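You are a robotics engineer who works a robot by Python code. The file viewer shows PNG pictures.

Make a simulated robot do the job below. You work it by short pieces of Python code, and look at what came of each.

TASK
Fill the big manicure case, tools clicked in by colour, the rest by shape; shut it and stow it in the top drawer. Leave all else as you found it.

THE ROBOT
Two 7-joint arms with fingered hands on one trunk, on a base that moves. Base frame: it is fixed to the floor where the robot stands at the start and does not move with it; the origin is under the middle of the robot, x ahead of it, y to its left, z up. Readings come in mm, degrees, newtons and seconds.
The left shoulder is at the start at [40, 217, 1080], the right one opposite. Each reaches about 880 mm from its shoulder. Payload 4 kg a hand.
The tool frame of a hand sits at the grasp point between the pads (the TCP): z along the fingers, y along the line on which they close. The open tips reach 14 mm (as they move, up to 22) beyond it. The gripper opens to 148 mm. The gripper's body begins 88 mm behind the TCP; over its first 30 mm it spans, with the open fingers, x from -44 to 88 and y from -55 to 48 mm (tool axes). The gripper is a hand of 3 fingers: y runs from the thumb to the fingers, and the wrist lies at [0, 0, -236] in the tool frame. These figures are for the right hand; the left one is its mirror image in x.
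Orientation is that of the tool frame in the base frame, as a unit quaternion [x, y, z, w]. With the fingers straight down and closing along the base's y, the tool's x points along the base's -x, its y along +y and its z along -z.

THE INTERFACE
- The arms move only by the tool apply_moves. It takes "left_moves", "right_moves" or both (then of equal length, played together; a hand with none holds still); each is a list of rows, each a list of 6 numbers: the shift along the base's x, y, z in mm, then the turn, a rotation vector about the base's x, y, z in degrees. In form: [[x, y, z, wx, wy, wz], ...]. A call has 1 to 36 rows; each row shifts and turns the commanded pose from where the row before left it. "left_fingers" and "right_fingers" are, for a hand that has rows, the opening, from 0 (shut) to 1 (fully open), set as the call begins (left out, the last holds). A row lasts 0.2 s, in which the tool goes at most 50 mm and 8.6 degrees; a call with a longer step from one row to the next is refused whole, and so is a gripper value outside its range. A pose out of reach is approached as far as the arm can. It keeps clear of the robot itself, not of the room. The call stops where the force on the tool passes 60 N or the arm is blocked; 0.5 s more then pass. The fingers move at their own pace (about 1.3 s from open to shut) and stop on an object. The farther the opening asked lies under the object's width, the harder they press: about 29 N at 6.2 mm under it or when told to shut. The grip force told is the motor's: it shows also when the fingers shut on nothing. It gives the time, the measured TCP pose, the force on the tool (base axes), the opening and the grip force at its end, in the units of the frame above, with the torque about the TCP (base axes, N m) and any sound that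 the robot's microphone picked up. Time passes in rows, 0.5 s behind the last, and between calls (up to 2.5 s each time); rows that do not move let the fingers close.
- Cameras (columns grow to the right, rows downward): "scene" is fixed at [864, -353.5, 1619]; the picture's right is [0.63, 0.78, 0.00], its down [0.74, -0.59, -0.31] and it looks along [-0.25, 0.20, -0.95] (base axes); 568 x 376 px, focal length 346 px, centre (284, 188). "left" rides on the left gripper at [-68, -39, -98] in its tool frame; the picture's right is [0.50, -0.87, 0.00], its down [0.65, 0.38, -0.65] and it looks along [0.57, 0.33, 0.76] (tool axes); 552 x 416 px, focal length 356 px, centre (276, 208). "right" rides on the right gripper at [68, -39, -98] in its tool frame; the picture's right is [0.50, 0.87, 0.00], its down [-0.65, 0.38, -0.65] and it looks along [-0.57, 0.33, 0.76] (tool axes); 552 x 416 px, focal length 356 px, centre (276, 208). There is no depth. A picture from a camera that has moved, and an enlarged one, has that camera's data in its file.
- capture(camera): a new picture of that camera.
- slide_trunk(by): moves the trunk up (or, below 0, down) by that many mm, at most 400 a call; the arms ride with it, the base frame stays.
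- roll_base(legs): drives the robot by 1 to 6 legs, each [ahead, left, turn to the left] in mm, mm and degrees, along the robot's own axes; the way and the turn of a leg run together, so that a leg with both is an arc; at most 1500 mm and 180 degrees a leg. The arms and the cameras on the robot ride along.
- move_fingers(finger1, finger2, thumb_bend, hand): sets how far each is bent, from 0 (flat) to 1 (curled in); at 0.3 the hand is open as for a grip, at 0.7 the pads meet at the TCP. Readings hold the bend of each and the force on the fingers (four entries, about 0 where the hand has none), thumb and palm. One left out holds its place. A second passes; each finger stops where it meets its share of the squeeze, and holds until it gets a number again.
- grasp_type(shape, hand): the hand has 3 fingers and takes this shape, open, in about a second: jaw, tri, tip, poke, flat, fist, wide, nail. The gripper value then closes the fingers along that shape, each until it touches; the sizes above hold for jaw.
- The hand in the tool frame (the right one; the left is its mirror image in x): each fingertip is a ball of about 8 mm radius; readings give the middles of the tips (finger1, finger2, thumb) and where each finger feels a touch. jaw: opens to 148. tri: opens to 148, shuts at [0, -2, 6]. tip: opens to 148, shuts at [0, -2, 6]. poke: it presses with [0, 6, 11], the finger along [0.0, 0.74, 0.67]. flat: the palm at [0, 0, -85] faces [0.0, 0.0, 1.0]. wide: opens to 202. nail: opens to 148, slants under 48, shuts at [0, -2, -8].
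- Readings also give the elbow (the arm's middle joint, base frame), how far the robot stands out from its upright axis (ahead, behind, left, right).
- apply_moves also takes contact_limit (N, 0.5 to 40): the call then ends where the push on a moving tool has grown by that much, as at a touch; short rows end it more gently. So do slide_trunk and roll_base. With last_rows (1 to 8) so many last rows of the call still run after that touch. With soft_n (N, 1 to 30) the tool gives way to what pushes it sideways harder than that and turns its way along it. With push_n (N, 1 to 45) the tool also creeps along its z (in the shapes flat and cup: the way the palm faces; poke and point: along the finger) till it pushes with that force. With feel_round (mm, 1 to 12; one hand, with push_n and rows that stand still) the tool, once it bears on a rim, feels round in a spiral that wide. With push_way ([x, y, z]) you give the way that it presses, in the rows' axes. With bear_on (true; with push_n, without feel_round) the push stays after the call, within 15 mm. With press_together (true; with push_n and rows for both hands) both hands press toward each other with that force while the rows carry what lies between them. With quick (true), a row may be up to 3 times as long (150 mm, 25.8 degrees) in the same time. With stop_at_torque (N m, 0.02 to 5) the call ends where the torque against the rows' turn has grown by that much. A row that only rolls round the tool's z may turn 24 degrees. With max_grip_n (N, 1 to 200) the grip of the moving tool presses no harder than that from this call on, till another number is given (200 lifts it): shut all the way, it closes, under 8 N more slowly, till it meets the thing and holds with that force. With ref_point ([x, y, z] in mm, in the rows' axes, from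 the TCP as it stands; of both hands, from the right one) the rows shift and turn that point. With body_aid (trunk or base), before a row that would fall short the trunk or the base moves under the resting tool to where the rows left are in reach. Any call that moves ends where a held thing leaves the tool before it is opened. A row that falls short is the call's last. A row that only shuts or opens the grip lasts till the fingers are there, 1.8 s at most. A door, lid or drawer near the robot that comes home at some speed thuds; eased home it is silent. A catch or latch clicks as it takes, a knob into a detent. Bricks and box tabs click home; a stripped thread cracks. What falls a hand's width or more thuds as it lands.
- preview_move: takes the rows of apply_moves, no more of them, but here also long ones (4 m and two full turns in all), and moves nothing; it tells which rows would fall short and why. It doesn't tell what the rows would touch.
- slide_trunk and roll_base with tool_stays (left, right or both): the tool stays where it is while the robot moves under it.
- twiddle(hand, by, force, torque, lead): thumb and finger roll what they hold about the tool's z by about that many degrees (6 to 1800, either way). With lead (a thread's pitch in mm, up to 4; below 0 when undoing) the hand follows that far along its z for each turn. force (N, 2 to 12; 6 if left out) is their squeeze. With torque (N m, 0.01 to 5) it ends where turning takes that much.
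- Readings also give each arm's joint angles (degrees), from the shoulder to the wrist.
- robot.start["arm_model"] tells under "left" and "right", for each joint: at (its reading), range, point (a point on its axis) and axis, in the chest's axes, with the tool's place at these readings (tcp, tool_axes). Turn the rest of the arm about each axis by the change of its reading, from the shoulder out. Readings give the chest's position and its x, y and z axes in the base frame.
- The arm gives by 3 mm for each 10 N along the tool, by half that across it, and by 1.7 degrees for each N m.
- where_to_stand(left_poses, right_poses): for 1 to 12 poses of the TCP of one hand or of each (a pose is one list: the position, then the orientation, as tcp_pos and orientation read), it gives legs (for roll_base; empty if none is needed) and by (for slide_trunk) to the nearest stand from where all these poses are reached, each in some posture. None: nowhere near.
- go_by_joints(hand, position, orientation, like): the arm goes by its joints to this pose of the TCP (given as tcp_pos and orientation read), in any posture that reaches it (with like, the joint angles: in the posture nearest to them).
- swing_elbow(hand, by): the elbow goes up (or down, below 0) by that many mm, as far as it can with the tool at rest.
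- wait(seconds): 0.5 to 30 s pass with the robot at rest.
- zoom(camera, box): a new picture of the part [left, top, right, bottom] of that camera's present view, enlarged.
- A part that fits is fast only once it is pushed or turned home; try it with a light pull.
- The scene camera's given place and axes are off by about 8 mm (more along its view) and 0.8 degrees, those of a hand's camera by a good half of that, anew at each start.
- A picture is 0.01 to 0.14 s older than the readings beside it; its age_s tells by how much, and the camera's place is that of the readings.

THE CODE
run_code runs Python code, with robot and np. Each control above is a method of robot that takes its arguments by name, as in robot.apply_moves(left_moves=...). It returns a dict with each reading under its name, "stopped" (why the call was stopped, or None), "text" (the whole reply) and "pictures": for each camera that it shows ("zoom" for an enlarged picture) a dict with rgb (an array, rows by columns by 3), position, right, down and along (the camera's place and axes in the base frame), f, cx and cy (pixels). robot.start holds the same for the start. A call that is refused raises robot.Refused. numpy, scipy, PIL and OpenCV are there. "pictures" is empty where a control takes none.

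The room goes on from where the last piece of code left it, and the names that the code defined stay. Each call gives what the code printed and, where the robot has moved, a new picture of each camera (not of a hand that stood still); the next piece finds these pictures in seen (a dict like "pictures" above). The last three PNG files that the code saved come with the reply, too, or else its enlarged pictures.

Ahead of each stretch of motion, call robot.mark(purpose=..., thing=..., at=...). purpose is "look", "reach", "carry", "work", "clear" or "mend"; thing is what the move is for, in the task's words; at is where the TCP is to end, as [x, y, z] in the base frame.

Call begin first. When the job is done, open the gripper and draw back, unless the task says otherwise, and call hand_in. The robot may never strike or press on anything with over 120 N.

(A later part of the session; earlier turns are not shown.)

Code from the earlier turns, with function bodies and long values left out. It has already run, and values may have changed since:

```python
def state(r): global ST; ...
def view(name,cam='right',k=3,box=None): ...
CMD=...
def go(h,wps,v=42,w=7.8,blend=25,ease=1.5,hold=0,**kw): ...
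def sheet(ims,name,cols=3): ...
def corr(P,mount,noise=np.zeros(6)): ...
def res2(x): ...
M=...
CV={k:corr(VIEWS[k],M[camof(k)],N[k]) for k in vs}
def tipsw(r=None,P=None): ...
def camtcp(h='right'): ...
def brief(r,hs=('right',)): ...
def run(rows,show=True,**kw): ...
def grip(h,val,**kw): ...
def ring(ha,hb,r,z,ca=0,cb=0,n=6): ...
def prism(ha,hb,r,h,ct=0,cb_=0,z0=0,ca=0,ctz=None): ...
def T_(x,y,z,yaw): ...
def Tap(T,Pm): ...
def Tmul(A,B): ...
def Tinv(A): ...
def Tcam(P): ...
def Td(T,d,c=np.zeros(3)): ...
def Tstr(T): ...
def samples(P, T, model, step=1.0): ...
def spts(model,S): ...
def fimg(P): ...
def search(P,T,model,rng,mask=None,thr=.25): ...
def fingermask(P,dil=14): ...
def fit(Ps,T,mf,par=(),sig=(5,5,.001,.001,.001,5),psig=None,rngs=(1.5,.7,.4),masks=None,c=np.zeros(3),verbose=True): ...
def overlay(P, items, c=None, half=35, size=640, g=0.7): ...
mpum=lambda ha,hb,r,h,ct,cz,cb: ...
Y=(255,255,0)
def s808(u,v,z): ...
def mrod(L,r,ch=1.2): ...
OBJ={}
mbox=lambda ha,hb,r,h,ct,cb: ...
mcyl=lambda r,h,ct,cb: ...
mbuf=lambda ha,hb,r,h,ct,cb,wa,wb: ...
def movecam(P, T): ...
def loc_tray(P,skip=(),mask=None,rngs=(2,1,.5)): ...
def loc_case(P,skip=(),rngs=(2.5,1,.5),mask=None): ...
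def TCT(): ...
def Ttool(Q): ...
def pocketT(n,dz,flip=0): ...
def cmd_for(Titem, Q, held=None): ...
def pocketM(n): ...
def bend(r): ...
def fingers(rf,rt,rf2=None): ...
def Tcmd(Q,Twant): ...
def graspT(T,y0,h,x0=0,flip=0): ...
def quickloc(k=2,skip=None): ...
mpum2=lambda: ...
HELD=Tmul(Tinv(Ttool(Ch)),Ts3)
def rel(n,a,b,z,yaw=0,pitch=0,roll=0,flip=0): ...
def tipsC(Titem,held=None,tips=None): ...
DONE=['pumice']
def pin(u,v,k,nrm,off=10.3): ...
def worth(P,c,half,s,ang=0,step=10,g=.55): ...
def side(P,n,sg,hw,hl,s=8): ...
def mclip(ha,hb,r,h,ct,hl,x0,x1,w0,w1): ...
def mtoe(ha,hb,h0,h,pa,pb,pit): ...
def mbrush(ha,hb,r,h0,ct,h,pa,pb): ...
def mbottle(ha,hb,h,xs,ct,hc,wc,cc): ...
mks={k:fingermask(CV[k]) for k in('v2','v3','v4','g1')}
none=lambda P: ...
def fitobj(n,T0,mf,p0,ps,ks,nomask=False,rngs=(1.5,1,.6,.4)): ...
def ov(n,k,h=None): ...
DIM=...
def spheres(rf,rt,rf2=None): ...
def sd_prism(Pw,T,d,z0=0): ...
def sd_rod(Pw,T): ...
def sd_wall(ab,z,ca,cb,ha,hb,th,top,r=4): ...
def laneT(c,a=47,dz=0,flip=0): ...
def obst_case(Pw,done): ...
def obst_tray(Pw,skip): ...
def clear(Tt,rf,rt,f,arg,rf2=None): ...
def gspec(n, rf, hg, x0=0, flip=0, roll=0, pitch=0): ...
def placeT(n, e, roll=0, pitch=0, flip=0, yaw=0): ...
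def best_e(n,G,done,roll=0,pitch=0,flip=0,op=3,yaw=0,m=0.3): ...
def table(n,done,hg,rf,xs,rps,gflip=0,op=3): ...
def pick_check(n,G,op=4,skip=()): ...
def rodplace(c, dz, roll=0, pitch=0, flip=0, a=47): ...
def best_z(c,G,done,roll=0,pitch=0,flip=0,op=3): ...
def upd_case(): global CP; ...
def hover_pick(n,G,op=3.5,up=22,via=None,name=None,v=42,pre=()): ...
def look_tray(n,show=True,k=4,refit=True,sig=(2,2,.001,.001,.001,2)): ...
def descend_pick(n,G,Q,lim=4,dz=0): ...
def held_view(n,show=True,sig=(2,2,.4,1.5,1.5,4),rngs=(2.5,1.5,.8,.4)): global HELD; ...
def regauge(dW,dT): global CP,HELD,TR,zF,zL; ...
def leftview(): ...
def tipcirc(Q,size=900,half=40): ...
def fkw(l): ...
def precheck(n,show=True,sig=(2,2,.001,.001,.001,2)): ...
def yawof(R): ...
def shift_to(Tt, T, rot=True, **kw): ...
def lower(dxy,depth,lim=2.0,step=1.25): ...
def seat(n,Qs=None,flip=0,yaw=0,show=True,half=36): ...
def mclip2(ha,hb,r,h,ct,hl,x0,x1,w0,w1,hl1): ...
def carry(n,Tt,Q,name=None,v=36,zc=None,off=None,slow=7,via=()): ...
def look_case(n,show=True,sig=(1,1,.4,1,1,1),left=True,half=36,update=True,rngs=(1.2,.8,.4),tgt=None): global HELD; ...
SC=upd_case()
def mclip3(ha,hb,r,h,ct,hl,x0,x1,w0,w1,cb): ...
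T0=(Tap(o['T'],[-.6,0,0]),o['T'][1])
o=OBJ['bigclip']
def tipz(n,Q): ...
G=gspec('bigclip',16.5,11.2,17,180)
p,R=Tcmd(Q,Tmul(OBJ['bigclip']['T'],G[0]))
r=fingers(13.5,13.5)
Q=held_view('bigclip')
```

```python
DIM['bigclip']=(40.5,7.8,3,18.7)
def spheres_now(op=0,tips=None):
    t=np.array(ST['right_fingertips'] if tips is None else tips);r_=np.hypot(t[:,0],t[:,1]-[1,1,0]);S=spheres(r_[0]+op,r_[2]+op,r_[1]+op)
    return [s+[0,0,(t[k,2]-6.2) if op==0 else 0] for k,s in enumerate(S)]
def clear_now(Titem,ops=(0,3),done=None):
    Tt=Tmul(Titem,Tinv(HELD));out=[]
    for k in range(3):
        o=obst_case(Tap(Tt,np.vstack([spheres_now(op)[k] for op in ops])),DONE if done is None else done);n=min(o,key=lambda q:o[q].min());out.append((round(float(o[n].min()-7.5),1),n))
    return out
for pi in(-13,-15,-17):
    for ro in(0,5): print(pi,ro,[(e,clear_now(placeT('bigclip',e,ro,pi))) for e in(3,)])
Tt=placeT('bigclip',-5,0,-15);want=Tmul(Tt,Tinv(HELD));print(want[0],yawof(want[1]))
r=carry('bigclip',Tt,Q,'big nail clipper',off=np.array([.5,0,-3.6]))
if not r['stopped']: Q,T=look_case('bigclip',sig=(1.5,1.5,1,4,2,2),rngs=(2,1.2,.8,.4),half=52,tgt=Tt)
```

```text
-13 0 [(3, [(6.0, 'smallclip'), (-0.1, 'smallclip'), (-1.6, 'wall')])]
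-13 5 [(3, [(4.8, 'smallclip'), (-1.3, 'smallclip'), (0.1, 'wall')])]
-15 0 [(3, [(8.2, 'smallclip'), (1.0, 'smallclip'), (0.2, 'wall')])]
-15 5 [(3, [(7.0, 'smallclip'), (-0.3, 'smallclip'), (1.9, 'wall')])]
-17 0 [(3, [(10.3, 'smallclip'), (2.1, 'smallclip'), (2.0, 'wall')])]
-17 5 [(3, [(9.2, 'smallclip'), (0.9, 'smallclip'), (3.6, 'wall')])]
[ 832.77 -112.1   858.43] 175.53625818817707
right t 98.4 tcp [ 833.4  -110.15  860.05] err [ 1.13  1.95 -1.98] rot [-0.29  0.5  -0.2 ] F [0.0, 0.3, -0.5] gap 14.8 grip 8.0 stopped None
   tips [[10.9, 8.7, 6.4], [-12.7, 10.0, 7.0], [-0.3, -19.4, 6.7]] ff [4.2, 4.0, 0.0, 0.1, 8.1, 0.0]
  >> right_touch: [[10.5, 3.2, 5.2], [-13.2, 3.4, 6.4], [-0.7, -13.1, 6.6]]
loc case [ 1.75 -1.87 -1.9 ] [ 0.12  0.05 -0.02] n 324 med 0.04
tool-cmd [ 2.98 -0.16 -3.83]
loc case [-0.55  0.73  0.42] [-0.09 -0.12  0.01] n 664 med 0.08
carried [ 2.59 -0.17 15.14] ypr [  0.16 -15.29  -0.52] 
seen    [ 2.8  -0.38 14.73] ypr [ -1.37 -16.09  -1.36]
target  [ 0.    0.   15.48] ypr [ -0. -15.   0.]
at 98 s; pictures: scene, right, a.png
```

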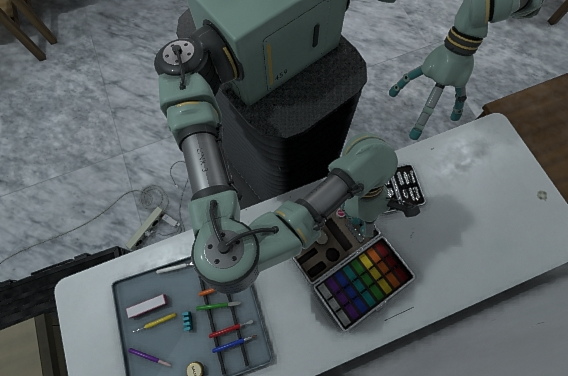

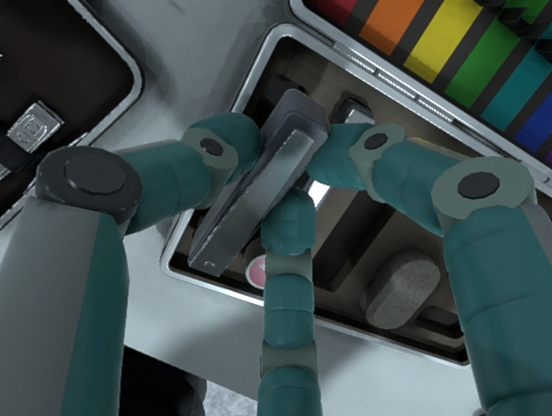

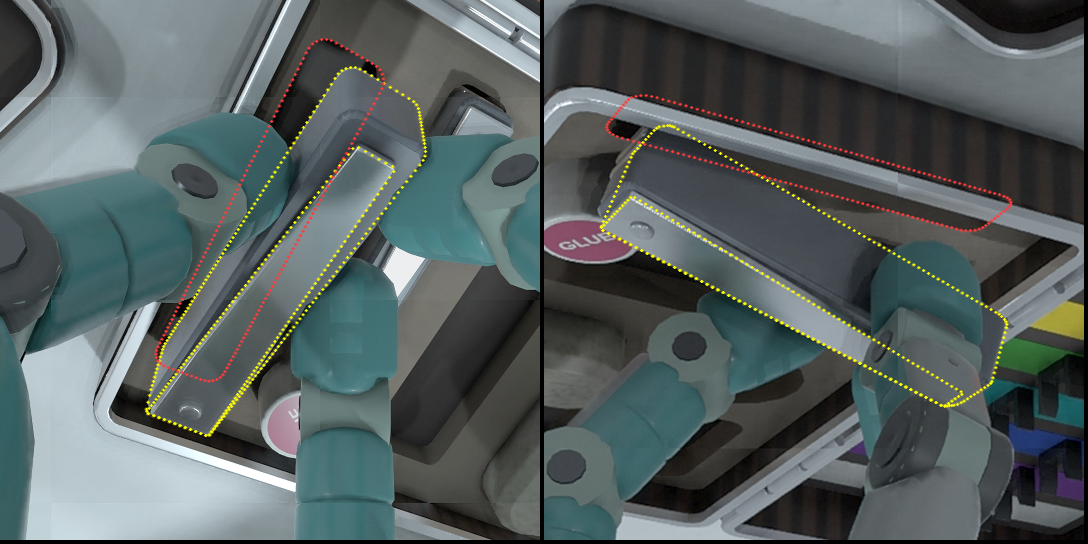

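```python
o=OBJ['bigclip'];p=o['par'].copy();p[0]=40.5;p[1]=7.85;p[6]+=.7;p[7]+=.7;p[10]=.8;o['m']=mclip3(*p);o['par']=p
sh=T_(-.7,0,0,0);T=Tmul(T,sh);HELD=Tmul(HELD,sh)
Tt=rel('bigclip',-1.3,0,1.6+40.5*np.sin(np.radians(16)),0,-16,-1.3)
r=shift_to(Tt,T,max_grip_n=6)
Q,T=look_case('bigclip',sig=(1,1,.5,2,1,1),half=52,tgt=Tt)
print(clear_now(Td(T,np.array([0,0,-4.5,0,0,0]))))
```

```text
shift [-3.22  0.89 -1.8   0.06  0.08  1.38]
right t 99.2 tcp [ 829.39 -109.12  855.98] err [ 0.35  2.09 -4.24] rot [-0.4   0.43  0.03] F [-0.3, -0.2, -1.1] gap 15.3 grip 5.9 stopped None
   tips [[10.9, 8.7, 6.4], [-12.7, 10.0, 7.0], [-0.3, -19.4, 6.7]] ff [2.9, 3.2, 0.0, 0.1, 6.2, 0.1]
  >> right_touch: [[11.5, 3.0, 5.4], [-13.7, 3.3, 7.3], [0.3, -13.1, 7.4]]
loc case [ 2.22 -1.68  0.34] [0.17 0.04 0.07] n 304 med 0.04
tool-cmd [ 2.59  0.13 -3.82]
loc case [-0.46  0.7   0.34] [-0.08 -0.12  0.01] n 687 med 0.09
carried [-1.71  0.18 12.75] ypr [  0.19 -16.06  -1.44] 
seen    [-1.58  0.45 12.89] ypr [ -0.07 -16.27  -1.3 ]
target  [-1.3   0.   12.76] ypr [ -0.  -16.   -1.3]
[(10.1, 'smallclip'), (2.6, 'smallclip'), (2.9, 'wall')]
at 99 s; pictures: scene, right, a.png
```

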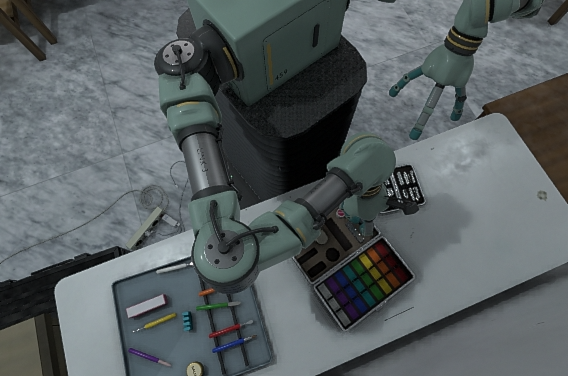

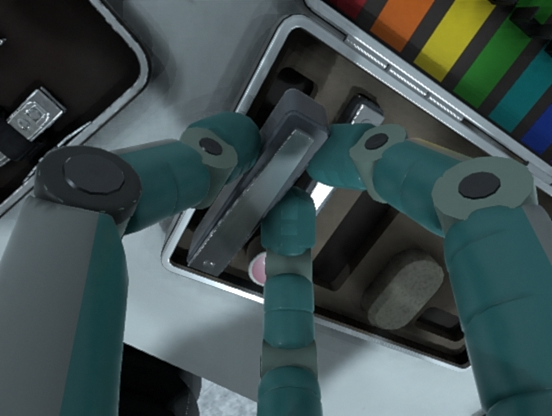

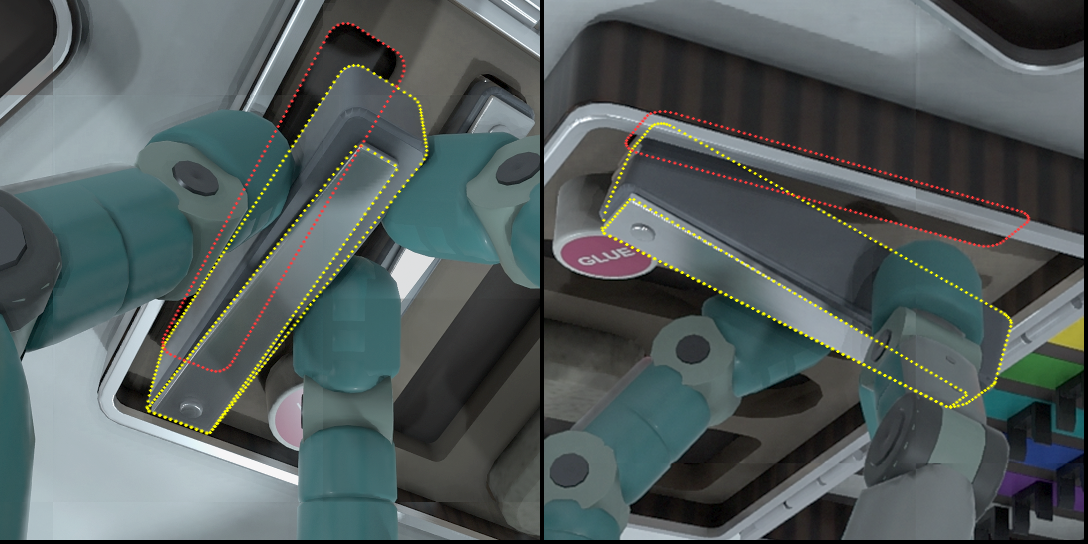

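```python
r=lower((.8,-.5),6.5)
Q,T=look_case('bigclip',sig=(1,1,.5,2,1,1),half=52)
print(clear_now(T))
```

```text
right t 100.9 tcp [ 832.59 -110.47  850.56] err [ 2.74  1.24 -3.17] rot [-0.33  0.32 -0.  ] F [-0.2, 0.2, -0.8] gap 15.3 grip 6.4 stopped None
   tips [[10.9, 8.7, 6.4], [-12.7, 10.0, 7.0], [-0.3, -19.4, 6.7]] ff [3.0, 3.1, 0.1, 0.0, 6.2, 0.1]
  >> right_touch: [[11.2, 2.6, 6.1], [-12.6, 3.2, 6.8], [-0.1, -13.2, 7.4]]
loc case [ 1.17 -1.61 -0.48] [ 0.21 -0.09  0.  ] n 296 med 0.04
tool-cmd [ 3.73 -0.77 -3.45]
loc case [-0.34  0.85  0.35] [-0.08 -0.13  0.04] n 700 med 0.09
carried [ 0.45 -0.82  6.76] ypr [ -0.05 -16.25  -1.28] 
seen    [ 0.38 -0.73  6.47] ypr [ -0.38 -15.85  -0.75]
[(8.0, 'smallclip'), (0.5, 'smallclip'), (1.3, 'wall')]
at 101 s; pictures: scene, right, a.png
```

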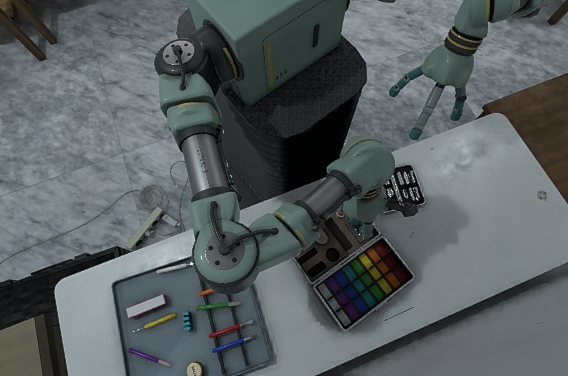

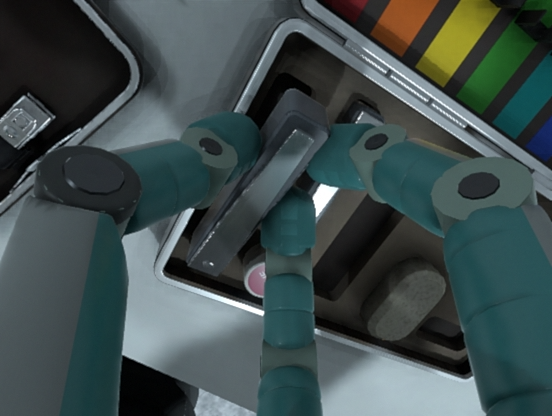

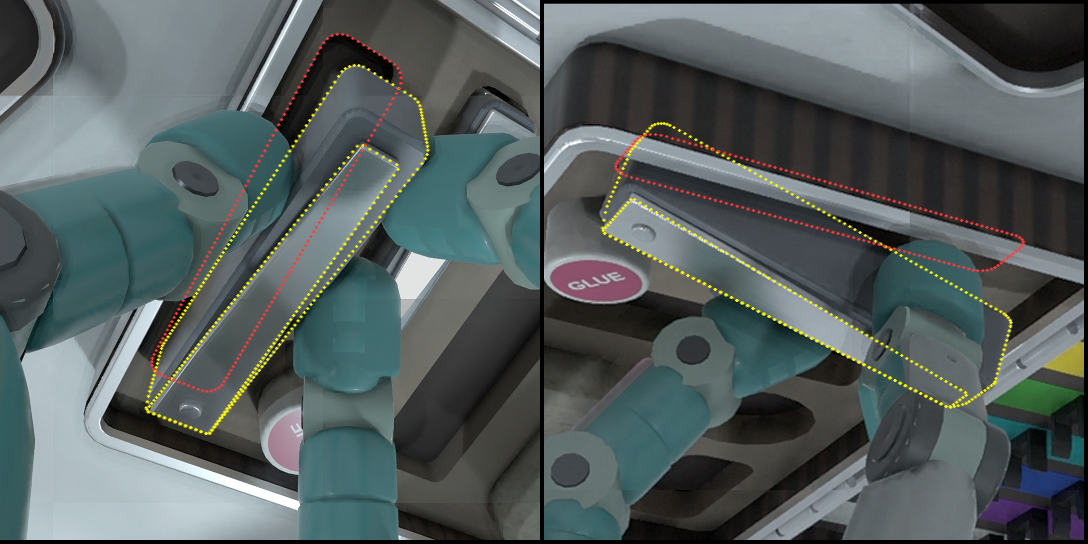

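```python
r=run({'right':np.array([[-1.9,1.1,0,0,0,.15]])},max_grip_n=4)
Q,T=look_case('bigclip',sig=(1,1,.5,2,1,1),half=52,show=False)
e=Tmul(Tinv(pocketT('bigclip',0)),T);tail=Tap(e,[40,0,0]);head=Tap(e,[-40.5,0,0]);print(head,tail)
if abs(tail[1])<.5 and head[0]<-39.6:
    robot.mark(purpose='clear',thing='big nail clipper',at=(CMD['right'][0]+[0,0,30]).tolist())
    r=fingers(18,23)
    P=view('h',k=4);Qs=loc_case(corr(P,M['r']),skip=DONE+['bigclip']);seat('bigclip',[Qs,leftview()],0,half=52)
```

```text
right t 101.6 tcp [ 829.47 -110.19  850.25] err [ 1.52  0.42 -3.48] rot [-0.26  0.36 -0.19] F [0.8, -0.6, 1.0] gap 15.6 grip 3.9 stopped None
   tips [[11.9, 9.5, 6.5], [-12.7, 10.0, 7.0], [-0.3, -19.4, 6.7]] ff [2.1, 2.3, 0.1, 0.0, 4.3, 0.1]
  >> right_touch: [[11.6, 3.1, 5.9], [-13.0, 2.6, 7.2], [0.0, -12.8, 6.6]]
loc case [ 3.03 -1.17 -0.56] [0.24 0.01 0.17] n 287 med 0.03
tool-cmd [ 4.45 -1.11 -3.88]
loc case [0.85 0.83 0.29] [-0.09 -0.09  0.15] n 709 med 0.10
carried [-0.82  0.01  6.03] ypr [ -0.6  -15.9   -0.69] 
seen    [-0.21 -0.21  6.01] ypr [  0.21 -16.73  -0.94]
[-39.    -0.35  -5.64] [38.09 -0.06 17.53]
at 102 s; pictures: scene, 1151_zoom.png, 1152_zoom.png, 1153_zoom.png
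```

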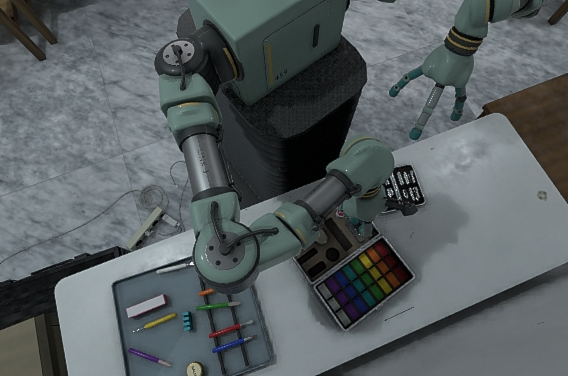

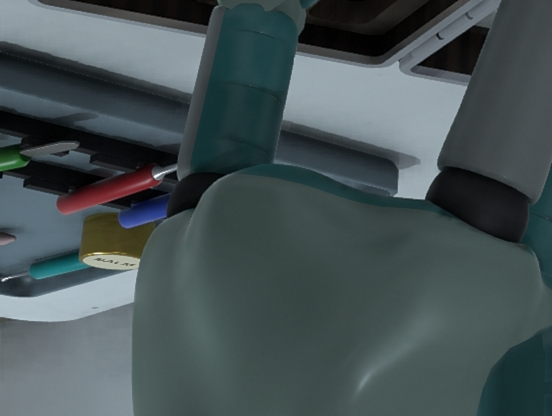

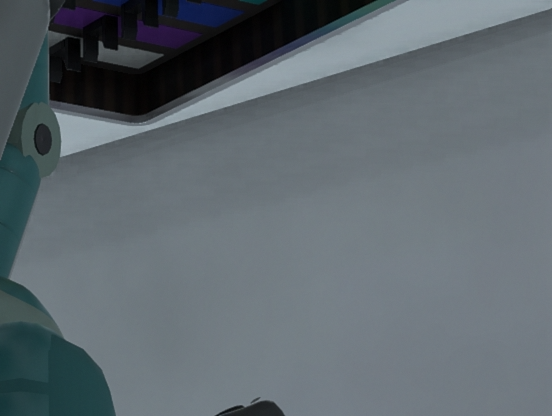

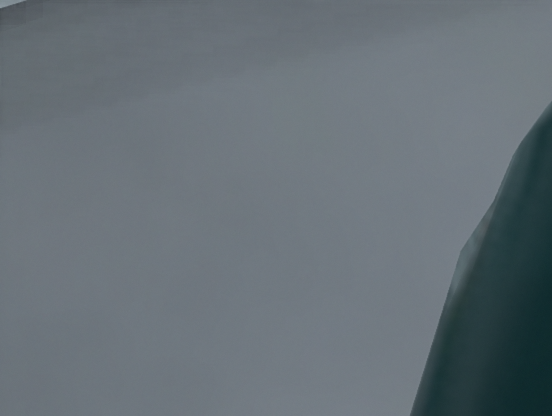

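```python
robot.mark(purpose='clear',thing='big nail clipper',at=(CMD['right'][0]+[0,0,30]).tolist())
r=fingers(18,23)
P=view('h',k=4);Qs=loc_case(corr(P,M['r']),skip=DONE+['bigclip'],rngs=(4,2,1,.5));seat('bigclip',[Qs,leftview()],0,half=52)
```

```text
right t 103.1 tcp [ 828.6  -108.9   849.94] err [ 0.65  1.71 -3.79] rot [-0.36  0.39 -0.05] F [0.5, 0.11, -0.11] gap 24.1 grip 0.0 stopped None
   tips [[15.8, 10.0, 6.4], [-16.8, 9.9, 7.6], [-0.2, -26.2, 7.0]] ff [0.1, 0.1, 0.0, 0.0, 0.1, 0.0]
loc case [ 3.57 -2.55 -0.2 ] [ 0.17 -0.03  0.32] n 326 med 0.04
loc case [1.59 1.19 0.17] [-0.08 -0.09  0.23] n 742 med 0.10
seat bigclip [ 0.27 -0.62 -7.86] ypr [-0.02 -0.71 -1.69]
at 103 s; pictures: scene, right, b.png
```

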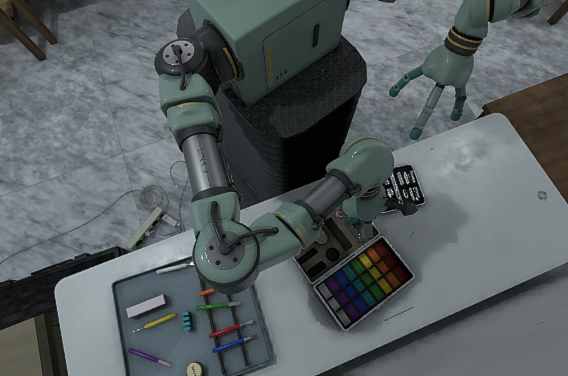

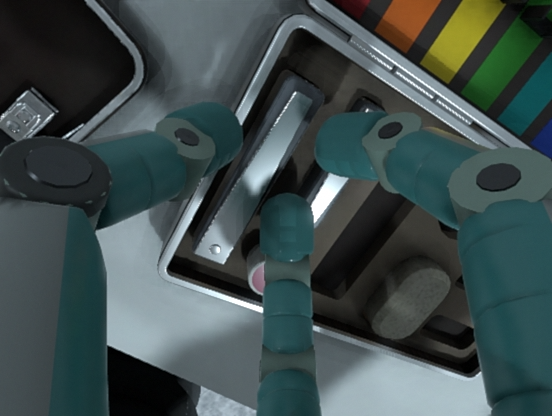

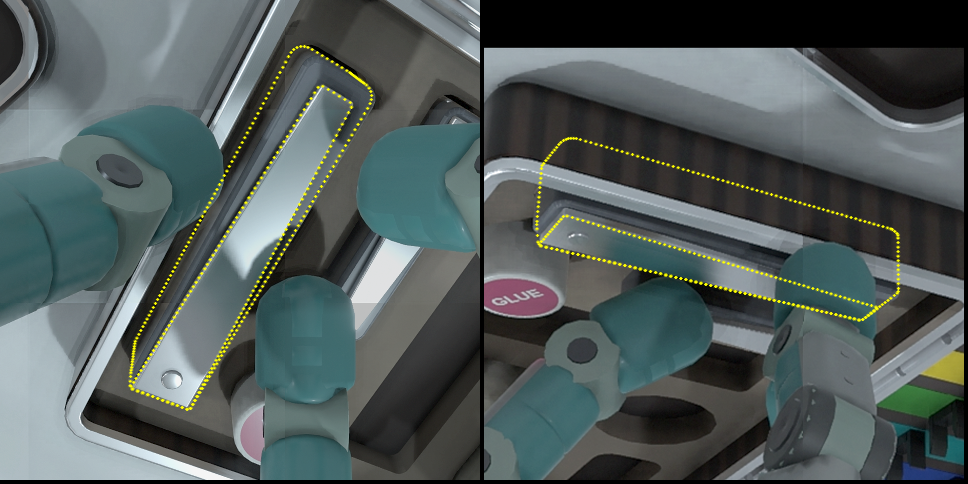

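```python
DONE.append('bigclip');DIM['balm']=(15.8,15.8,15.8,19)
for y in(80,90,100,110,120): pick_check('balm',gspec('balm',0,13.3,0,y),4)
Gx=gspec('balm',0,12.3,0,90);print([(pi,best_e('balm',Gx,DONE,0,pi)) for pi in(-8,-10,-12,-14,-16)])
G=gspec('balm',0,13.3,0,110)
OFF=np.array([.5,-.3,-2.2])
r=hover_pick('balm',G,op=4,up=22,name='balm tin')
SC=upd_case()
Q=look_tray('balm',sig=(2,2,.001,.001,.001,.001))
```

```text
balm hand yaw 80 open [(5.6, 'floor'), (5.6, 'floor'), (1.2, 'rim')] shut [(5.6, 'floor'), (5.6, 'floor'), (4.6, 'rim')]
balm hand yaw 90 open [(5.6, 'floor'), (5.6, 'floor'), (1.8, 'rim')] shut [(5.6, 'floor'), (5.6, 'floor'), (5.2, 'rim')]
balm hand yaw 100 open [(5.6, 'floor'), (5.6, 'floor'), (3.2, 'rim')] shut [(5.6, 'floor'), (5.6, 'floor'), (5.6, 'floor')]
balm hand yaw 110 open [(4.8, 'teal'), (5.6, 'floor'), (5.3, 'rim')] shut [(5.6, 'floor'), (5.6, 'floor'), (5.6, 'floor')]
balm hand yaw 120 open [(2.9, 'teal'), (5.6, 'floor'), (5.6, 'floor')] shut [(5.6, 'floor'), (5.6, 'floor'), (5.6, 'floor')]
[(-8, (-1.0, 'wall')), (-10, (0.5, 'wall')), (-12, (2.0, 'wall')), (-14, (3.5, 'wall')), (-16, (4.0, 'floor'))]
right t 107.4 tcp [ 844.35 -588.41  859.17] err [ 0.58  1.09 -2.19] rot [0.24 0.34 0.07] F [-0.4, -0.3, 0.3] gap 34.9 grip 0.1 stopped None
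   tips [[22.4, 13.6, 6.0], [-21.5, 11.2, 5.9], [0.0, -25.6, 5.5]] ff [0.0, 0.0, 0.1, 0.0, 0.1, 0.1]
case [ 872.23 -192.62   -3.76] moved [-0.51  0.11  0.23] n 1149 med 0.05
loc tray [-0.59 -0.5   0.1 ] [ 0.23 -0.17  0.03]
tool-cmd [-0.26  0.23 -2.1 ]
fit [ 844.25 -589.78  817.66] ypr [-0.  0. -0.] d [-0.02  0.01 -0.   -0.    0.   -0.  ] par [] n 173 med 0.07
at 107 s; pictures: scene, right, a.png
```

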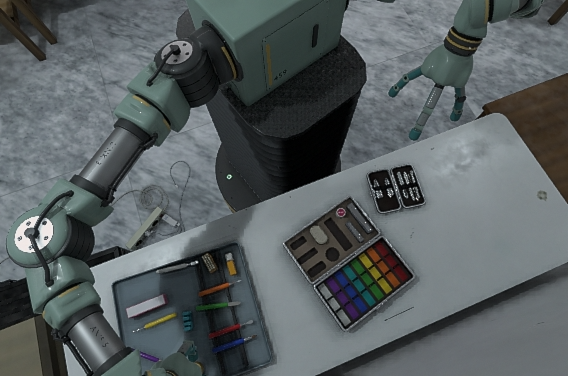

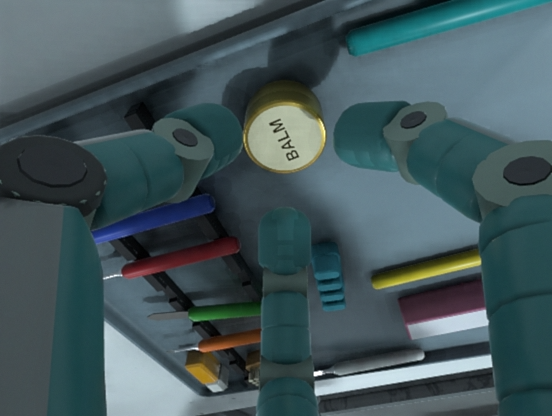

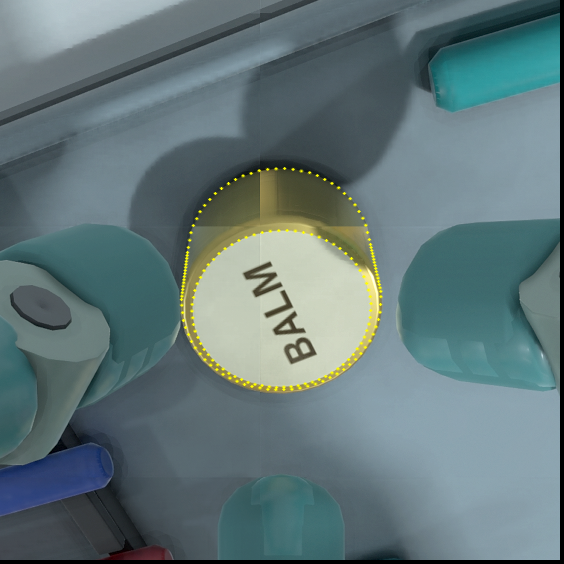

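```python
CV['t7']=Q;mks['t7']=fingermask(Q)
mf=lambda r_,h,ct,cb,rd:mcyl(r_,h,ct,cb)+[('loop',ring(rd,rd,rd,h))]
T,p=fit([CV[k] for k in('s','v2','g1','t7')],OBJ['balm']['T'],mf,(15.8,19,.8,.5,14.1),sig=(1,1,.1,.001,.001,.001),psig=(.2,.3,.1,.2,.3),rngs=(.8,.4));OBJ['balm'].update(T=T,m=mf(*p),par=p)
G=gspec('balm',0,14,0,110)
r=descend_pick('balm',G,Q,lim=3,dz=0)
Q=precheck('balm',show=False,sig=(2,2,.001,.001,.001,.001))
if tipz('balm',Q).max()<15.2:
    r=fingers(18.3,18.3)
    Q=held_view('balm',sig=(2,2,.4,2,2,.001))
```

```text
fit [ 844.27 -589.79  817.59] ypr [-0.  0. -0.] d [ 0.02 -0.01 -0.07 -0.    0.   -0.  ] par [15.84 19.09  0.8   0.36 14.08] n 668 med 0.05
right t 109.0 tcp [ 845.15 -588.6   837.23] err [ 0.62  1.42 -2.66] rot [ 0.33  0.26 -0.33] F [0.4, -0.5, 0.1] gap 34.9 grip 0.0 stopped None
   tips [[22.4, 13.6, 6.0], [-21.5, 11.2, 5.9], [0.0, -25.6, 5.5]] ff [0.0, 0.1, 0.0, 0.0, 0.0, 0.1]
loc tray [-0.27 -0.9   0.32] [ 0.2  -0.15  0.08]
fit [ 844.2  -589.77  817.59] ypr [-0.  0. -0.] d [-0.06  0.02  0.   -0.    0.   -0.  ] par [] n 183 med 0.05
tool-cmd [ 0.15  0.27 -2.34] tips in thing [[-4.8, -25.6, 13.9], [-17.3, 16.5, 14.1], [24.6, 8.6, 14.5]]
right t 110.3 tcp [ 845.18 -588.44  837.74] err [ 0.65  1.57 -2.15] rot [ 0.35  0.26 -0.36] F [0.3, 0.05, 0.71] gap 21.8 grip 6.8 stopped None
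   tips [[19.4, 11.4, 6.8], [-19.6, 12.0, 6.1], [0.5, -19.4, 5.4]] ff [3.8, 3.9, 0.0, 0.0, 5.7, 0.0]
  >> right_touch: [[14.4, 8.8, 6.2], [-14.7, 8.9, 7.0], [-1.2, -14.0, 5.7]]
loc tray [-0.41 -0.87  0.19] [ 0.21 -0.14  0.11]
fit [ 842.15 -589.71  817.67] ypr [-0.   -0.69  0.26] d [-2.17  0.02  0.08  0.26 -0.69  0.  ] par [] n 131 med 0.04
in tool [-0.66  2.42 20.23] ypr [ -70.5     0.58 -179.87] tips in thing [[-1.6, -21.9, 13.5], [-15.2, 14.7, 14.3], [21.1, 6.2, 14.6]]
at 110 s; pictures: scene, right, a.png
```

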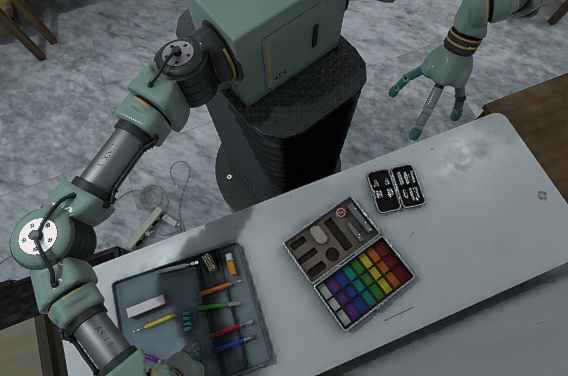

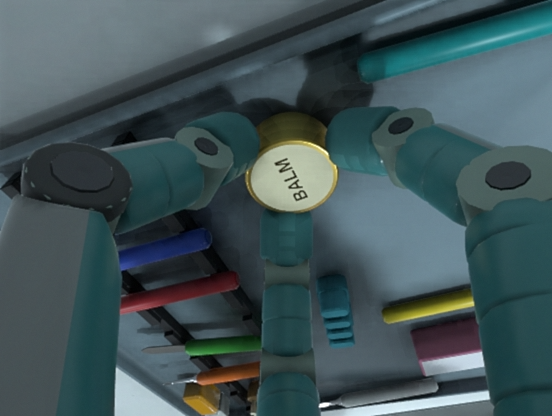

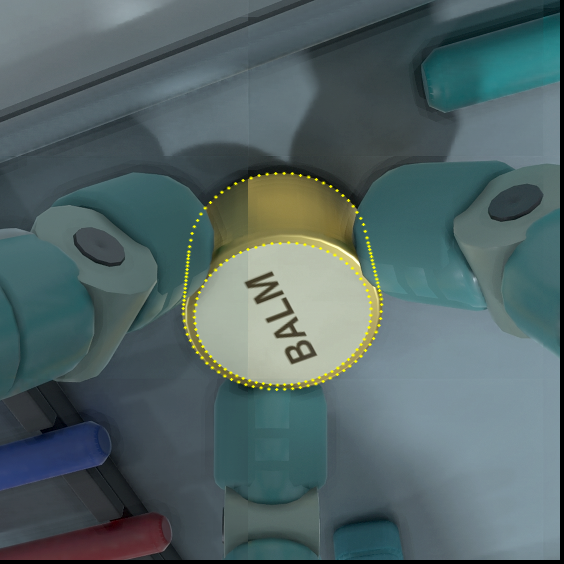

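```python
v=HELD[1].inv().apply([0,-1,0]);HELD=Tmul(HELD,T_(0,0,0,np.degrees(np.arctan2(v[1],v[0]))))
for pi in(-9,-11,-13): print(pi,[(e,clear_now(placeT('balm',e,0,pi))) for e in(3,4.5)])
Tt=placeT('balm',-3,0,-12)
r=carry('balm',Tt,Q,'balm tin',off=np.array([1.8,-.5,-3.6]))
if not r['stopped']: Q,T=look_case('balm',sig=(1.5,1.5,1,2,2,.001),rngs=(2,1.2,.8,.4),half=34,tgt=Tt)
```

```text
-9 [(3, [(3.4, 'floor'), (3.8, 'floor'), (-1.2, 'wall')]), (4.5, [(1.9, 'floor'), (2.3, 'floor'), (-2.7, 'wall')])]
-11 [(3, [(3.5, 'floor'), (3.8, 'floor'), (0.3, 'wall')]), (4.5, [(2.0, 'floor'), (2.3, 'floor'), (-1.2, 'wall')])]
-13 [(3, [(3.5, 'floor'), (3.8, 'floor'), (1.7, 'wall')]), (4.5, [(2.0, 'floor'), (2.3, 'floor'), (0.2, 'wall')])]
right t 115.0 tcp [ 839.35 -209.63  850.16] err [ 0.25  0.62 -3.47] rot [ 0.29  0.1  -0.02] F [-0.4, -0.7, -0.8] gap 21.4 grip 6.8 stopped None
   tips [[19.4, 11.4, 6.8], [-19.6, 12.2, 7.8], [0.0, -19.3, 6.5]] ff [3.7, 3.8, 0.0, 0.0, 5.5, 0.0]
  >> right_touch: [[13.4, 8.4, 6.9], [-14.7, 9.2, 6.3], [-1.2, -13.9, 5.5]]
loc case [ 1.97 -1.84 -1.04] [ 0.02 -0.05  0.01] n 439 med 0.05
tool-cmd [ 2.14 -1.25 -4.51]
loc case [-1.19  0.73  1.75] [-0.02 -0.09 -0.02] n 780 med 0.09
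carried [ 0.44 -0.74  5.38] ypr [  0.39 -12.16  -0.09] 
seen    [ 0.92 -1.04  5.53] ypr [  0.44 -14.04  -0.28]
target  [0.   0.   6.29] ypr [  0. -12.  -0.]
at 115 s; pictures: scene, right, a.png
```

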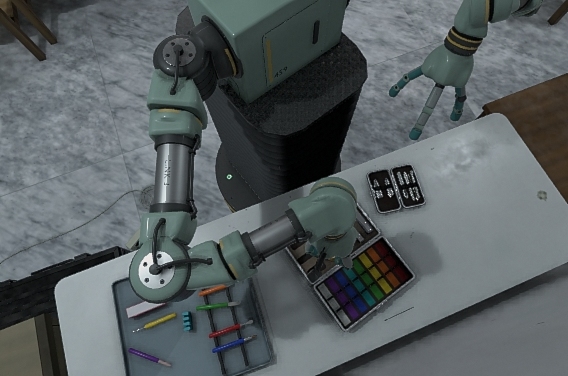

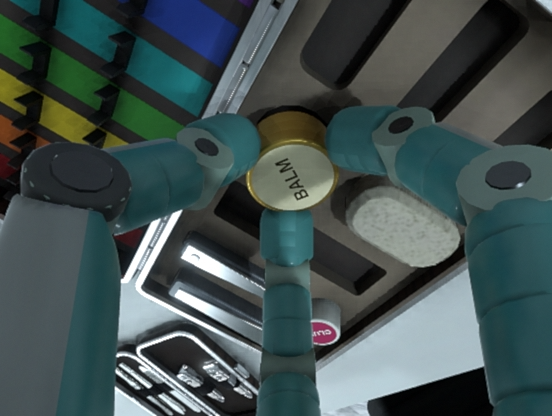

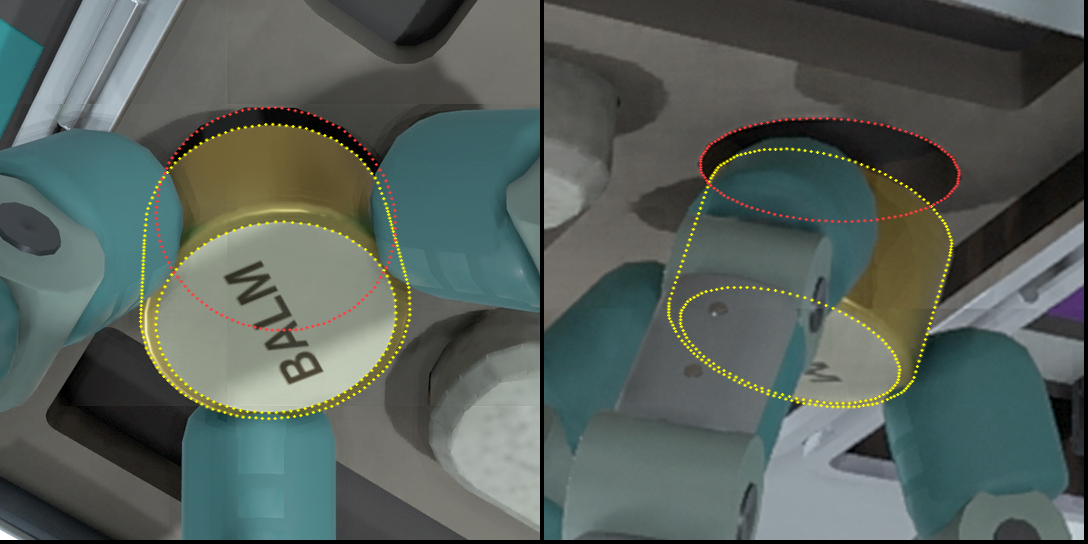

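```python
def lower(dxy,depth,lim=2.0,step=1.25,**kw):
    n=int(np.ceil(depth/step));rows=np.array([[0,0,-depth/n,0,0,0]]*n,float);rows[0,:2]=np.array(dxy)*.7;rows[1,:2]=np.array(dxy)*.3
    return run({'right':rows},contact_limit=lim,**kw)
Tt=placeT('balm',4.5,0,-14);r=lower(Tt[0][:2]-T[0][:2],6,max_grip_n=5)
Q,T=look_case('balm',sig=(1,1,.5,2,2,.001),half=34,tgt=Tt);print(clear_now(T))
```

```text
right t 116.3 tcp [ 840.17 -208.99  845.63] err [ 1.37  0.2  -1.99] rot [ 0.25  0.17 -0.06] F [-0.3, 0.1, -0.2] gap 23.2 grip 2.0 stopped None
   tips [[20.2, 11.1, 7.3], [-19.9, 11.8, 7.8], [0.0, -21.0, 5.7]] ff [1.5, 1.3, 0.1, 0.1, 1.4, 0.1]
  >> right_touch: [[14.1, 8.7, 7.6], [-14.1, 8.1, 6.4], [-1.0, -15.8, 4.9]]
loc case [ 0.55 -1.92 -1.43] [-0.03  0.01 -0.03] n 409 med 0.05
tool-cmd [ 1.89 -1.66 -3.39]
loc case [-1.04  0.84  1.81] [-0.02 -0.1   0.  ] n 746 med 0.10
carried [ 0.33 -0.43  0.65] ypr [  0.43 -14.03  -0.26] 
seen    [ 0.97 -0.34  0.75] ypr [  0.36 -13.18   0.03]
target  [ 0.56  0.   -0.68] ypr [  0. -14.  -0.]
[(3.2, 'floor'), (2.7, 'floor'), (1.4, 'wall')]
at 116 s; pictures: scene, right, a.png
```

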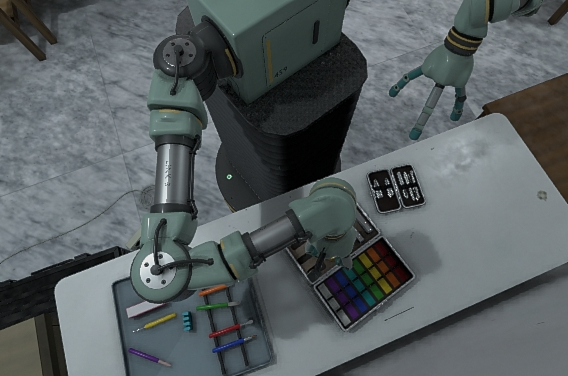

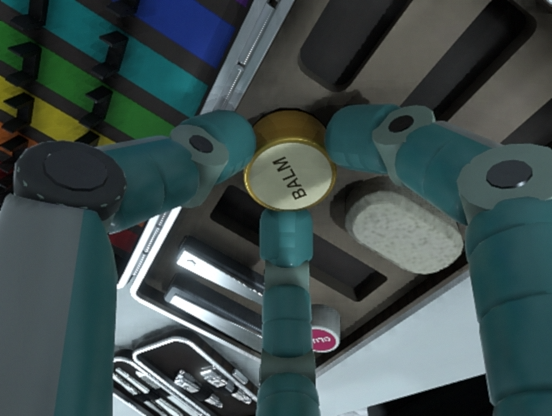

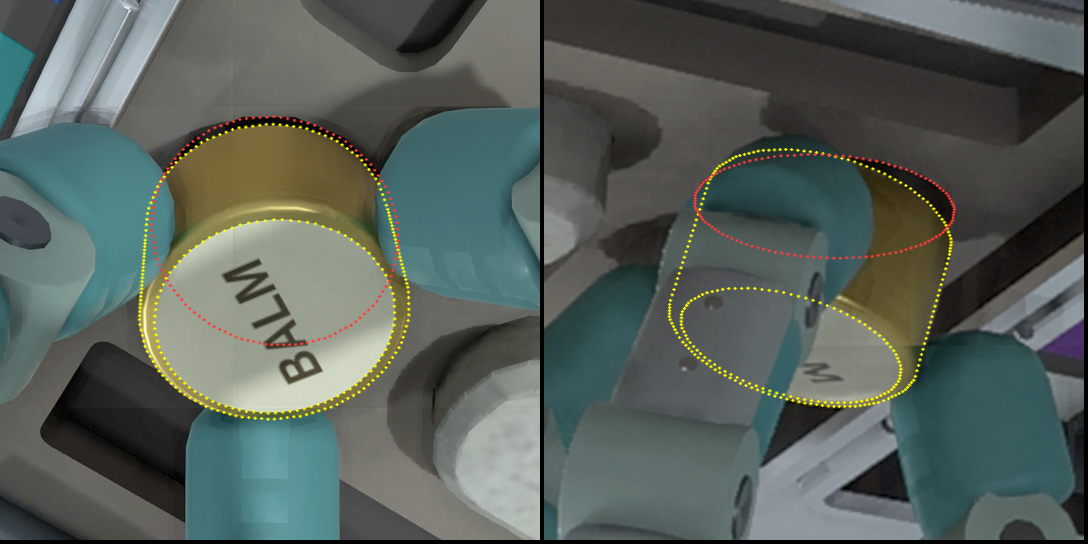

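```python
r=run({'right':np.array([[-1.0,.4,-1.2,0,0,0]])})
robot.mark(purpose='clear',thing='balm tin',at=(CMD['right'][0]+[0,0,30]).tolist())
r=fingers(26,24)
P=view('h',k=4);Qs=loc_case(corr(P,M['r']),skip=DONE+['balm'],rngs=(4,2,1,.5));seat('balm',[Qs,leftview()],0,half=34)
```

```text
right t 116.8 tcp [ 838.43 -210.05  843.75] err [ 0.63 -1.26 -2.67] rot [0.28 0.09 0.02] F [-0.2, 0.4, -0.9] gap 23.2 grip 2.1 stopped None
   tips [[20.2, 11.1, 7.3], [-19.9, 11.8, 7.8], [0.0, -21.0, 5.7]] ff [1.5, 1.3, 0.1, 0.0, 1.4, 0.0]
  >> right_touch: [[13.1, 9.1, 7.1], [-15.0, 7.3, 6.4], [-1.7, -14.6, 6.2]]
right t 117.7 tcp [ 838.32 -210.05  843.65] err [ 0.52 -1.26 -2.77] rot [0.28 0.09 0.02] F [-0.09, 0.14, 0.12] gap 29.4 grip 0.2 stopped None
   tips [[22.9, 12.8, 6.3], [-22.5, 14.2, 6.9], [-0.1, -25.1, 6.6]] ff [0.0, 0.0, 0.0, 0.0, 0.0, 0.0]
loc case [ 1.94 -0.87 -0.91] [ 0.01 -0.07  0.04] n 398 med 0.05
loc case [-1.2   0.73  1.79] [-0.03 -0.09 -0.02] n 721 med 0.09
seat balm [ 0.61  0.16 -7.76] ypr [-0.26  0.55 -0.07]
at 118 s; pictures: scene, right, b.png
```

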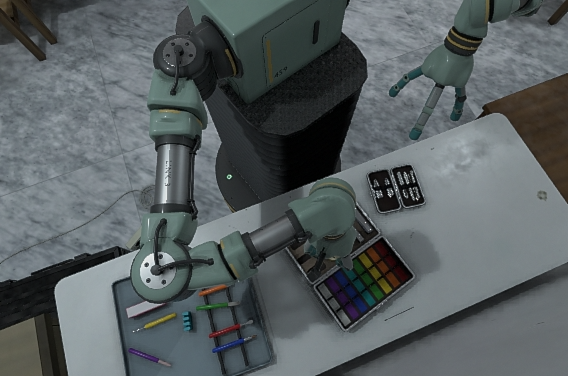

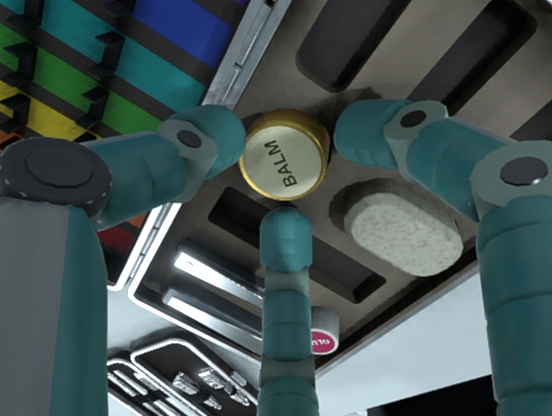

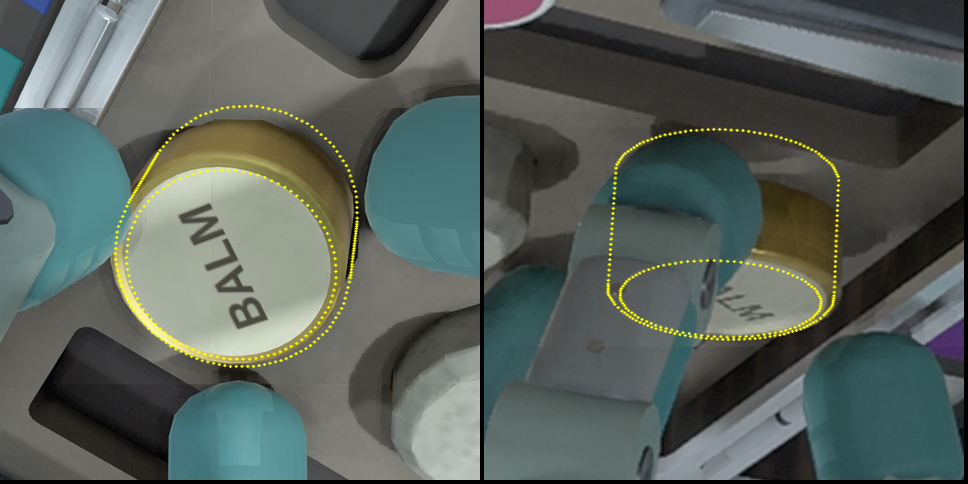

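```python
DONE.append('balm')
table('buffer',DONE,14.5,17,[3,6],[(0,0),(0,-4),(0,-6)])
G=gspec('buffer',17,15.3,5,0);print(G[1:]);pick_check('buffer',G,4)
r=hover_pick('buffer',G,op=4,up=22,name='buffer block')
SC=upd_case()
Q=look_tray('buffer',show=False)
r=descend_pick('buffer',G,Q,lim=3,dz=0)
Q=precheck('buffer',show=False)
if tipz('buffer',Q).max()<16.2:
    r=fingers(G[1]-3,G[2]-3.5)
    Q=held_view('buffer')
```

```text
== buffer ['pumice', 'glue', 'smallclip', 'bigclip', 'balm'] gflip 0
  x0 3 [(0, 0, 0.5, 'smallclip'), (0, -4, 4.5, 'smallclip'), (0, -6, 6.5, 'glue')]
  x0 6 [(0, 0, 0.5, 'smallclip'), (0, -4, 5.0, 'smallclip'), (0, -6, 7.0, 'smallclip')]
(17, 23.86)
buffer hand yaw 73 open [(7.9, 'floor'), (7.9, 'floor'), (7.9, 'floor')] shut [(7.9, 'floor'), (7.9, 'floor'), (7.9, 'floor')]
right t 121.2 tcp [ 668.11 -595.39  858.84] err [ 1.09 -1.38 -4.87] rot [ 0.41 -0.03 -0.01] F [0.1, -0.2, 0.8] gap 32.4 grip 0.1 stopped None
   tips [[22.0, 12.2, 6.0], [-21.0, 11.5, 5.8], [-0.1, -25.1, 6.6]] ff [0.0, 0.0, 0.1, 0.0, 0.0, 0.0]
case [ 872.23 -192.62   -3.75] moved [0. 0. 0.] n 1099 med 0.05
loc tray [0.16 0.61 1.43] [ 0.1  -0.37  0.  ]
tool-cmd [ 0.64 -0.94 -3.45]
fit [ 673.23 -601.37  818.01] ypr [72.69  0.    0.  ] d [ 0.01 -0.04  0.   -0.   -0.   -0.05] par [] n 382 med 0.06
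right t 122.8 tcp [ 668.14 -594.02  839.22] err [ 1.25 -0.6  -3.73] rot [ 0.54  0.01 -0.22] F [-0.3, 0.6, 0.8] gap 32.2 grip 0.1 stopped None
   tips [[21.4, 11.2, 5.9], [-21.0, 11.5, 5.8], [-0.1, -25.1, 6.6]] ff [0.1, 0.2, 0.1, 0.0, 0.3, 0.1]
loc tray [ 0.16 -0.65  1.71] [ 0.14 -0.22  0.1 ]
fit [ 672.13 -601.14  818.01] ypr [71.9  0.  -0. ] d [-1.1   0.23  0.   -0.   -0.   -0.79] par [] n 385 med 0.06
tool-cmd [ 1.25 -1.47 -2.22] tips in thing [[-16.8, 16.7, 16.8], [25.6, 17.4, 17.0], [5.0, -19.4, 16.2]]
at 123 s; pictures: scene, right, 1369_zoom.png, 1370_zoom.png, 1371_zoom.png
```

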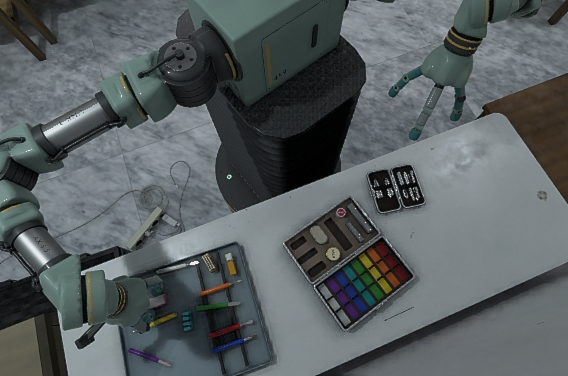

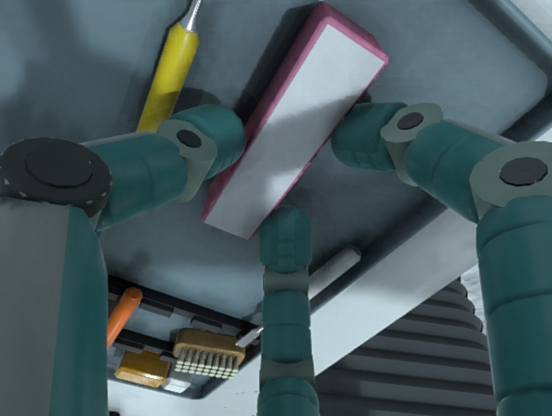

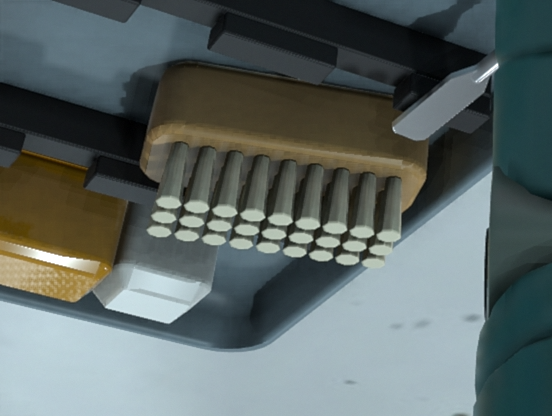

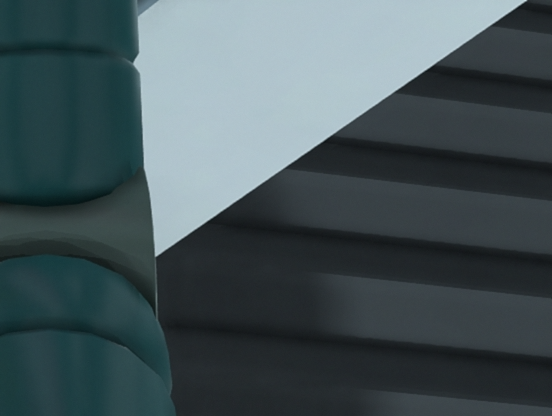

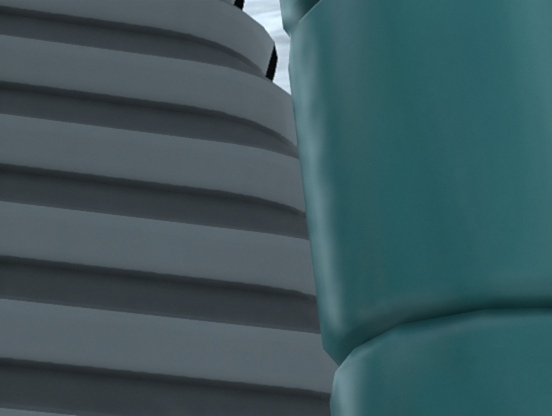

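```python
r=run({'right':np.array([[0,0,-1.9,0,0,0]])})
r=fingers(17.5,18.5)
Q=held_view('buffer')
```

```text
right t 124.7 tcp [ 667.99 -594.14  837.78] err [ 1.1  -0.72 -3.27] rot [ 0.51 -0.01 -0.3 ] F [-0.4, 0.6, 0.3] gap 32.2 grip 0.1 stopped None
   tips [[21.2, 12.7, 5.7], [-21.0, 11.5, 5.8], [-0.1, -25.1, 6.6]] ff [0.2, 0.3, 0.1, 0.0, 0.3, 0.0]
  >> right_touch: [-, -, [0.5, -17.8, 6.3]]
right t 126.0 tcp [ 668.   -594.05  837.96] err [ 1.11 -0.64 -3.09] rot [ 0.5  -0.03 -0.29] F [0.1, -0.09, 1.31] gap 23.7 grip 8.3 stopped None
   tips [[19.7, 12.2, 6.7], [-19.1, 11.6, 7.7], [-0.4, -21.4, 6.6]] ff [4.0, 4.2, 0.1, 0.0, 8.6, 0.1]
  >> right_touch: [[19.2, 5.4, 7.3], [-18.9, 6.0, 6.8], [0.5, -16.3, 7.0]]
loc tray [ 0.68 -0.15  0.94] [ 0.07 -0.27  0.03]
fit [ 671.31 -600.31  818.17] ypr [71.79  0.31 -0.48] d [-0.88  0.91  0.16 -0.45 -0.36 -0.11] par [] n 358 med 0.04
in tool [ 4.84 -4.69 20.72] ypr [-179.41   -0.46  179.58] tips in thing [[-15.1, 16.6, 14.0], [23.7, 16.4, 13.3], [5.3, -16.8, 14.0]]
at 126 s; pictures: scene, right, a.png
```

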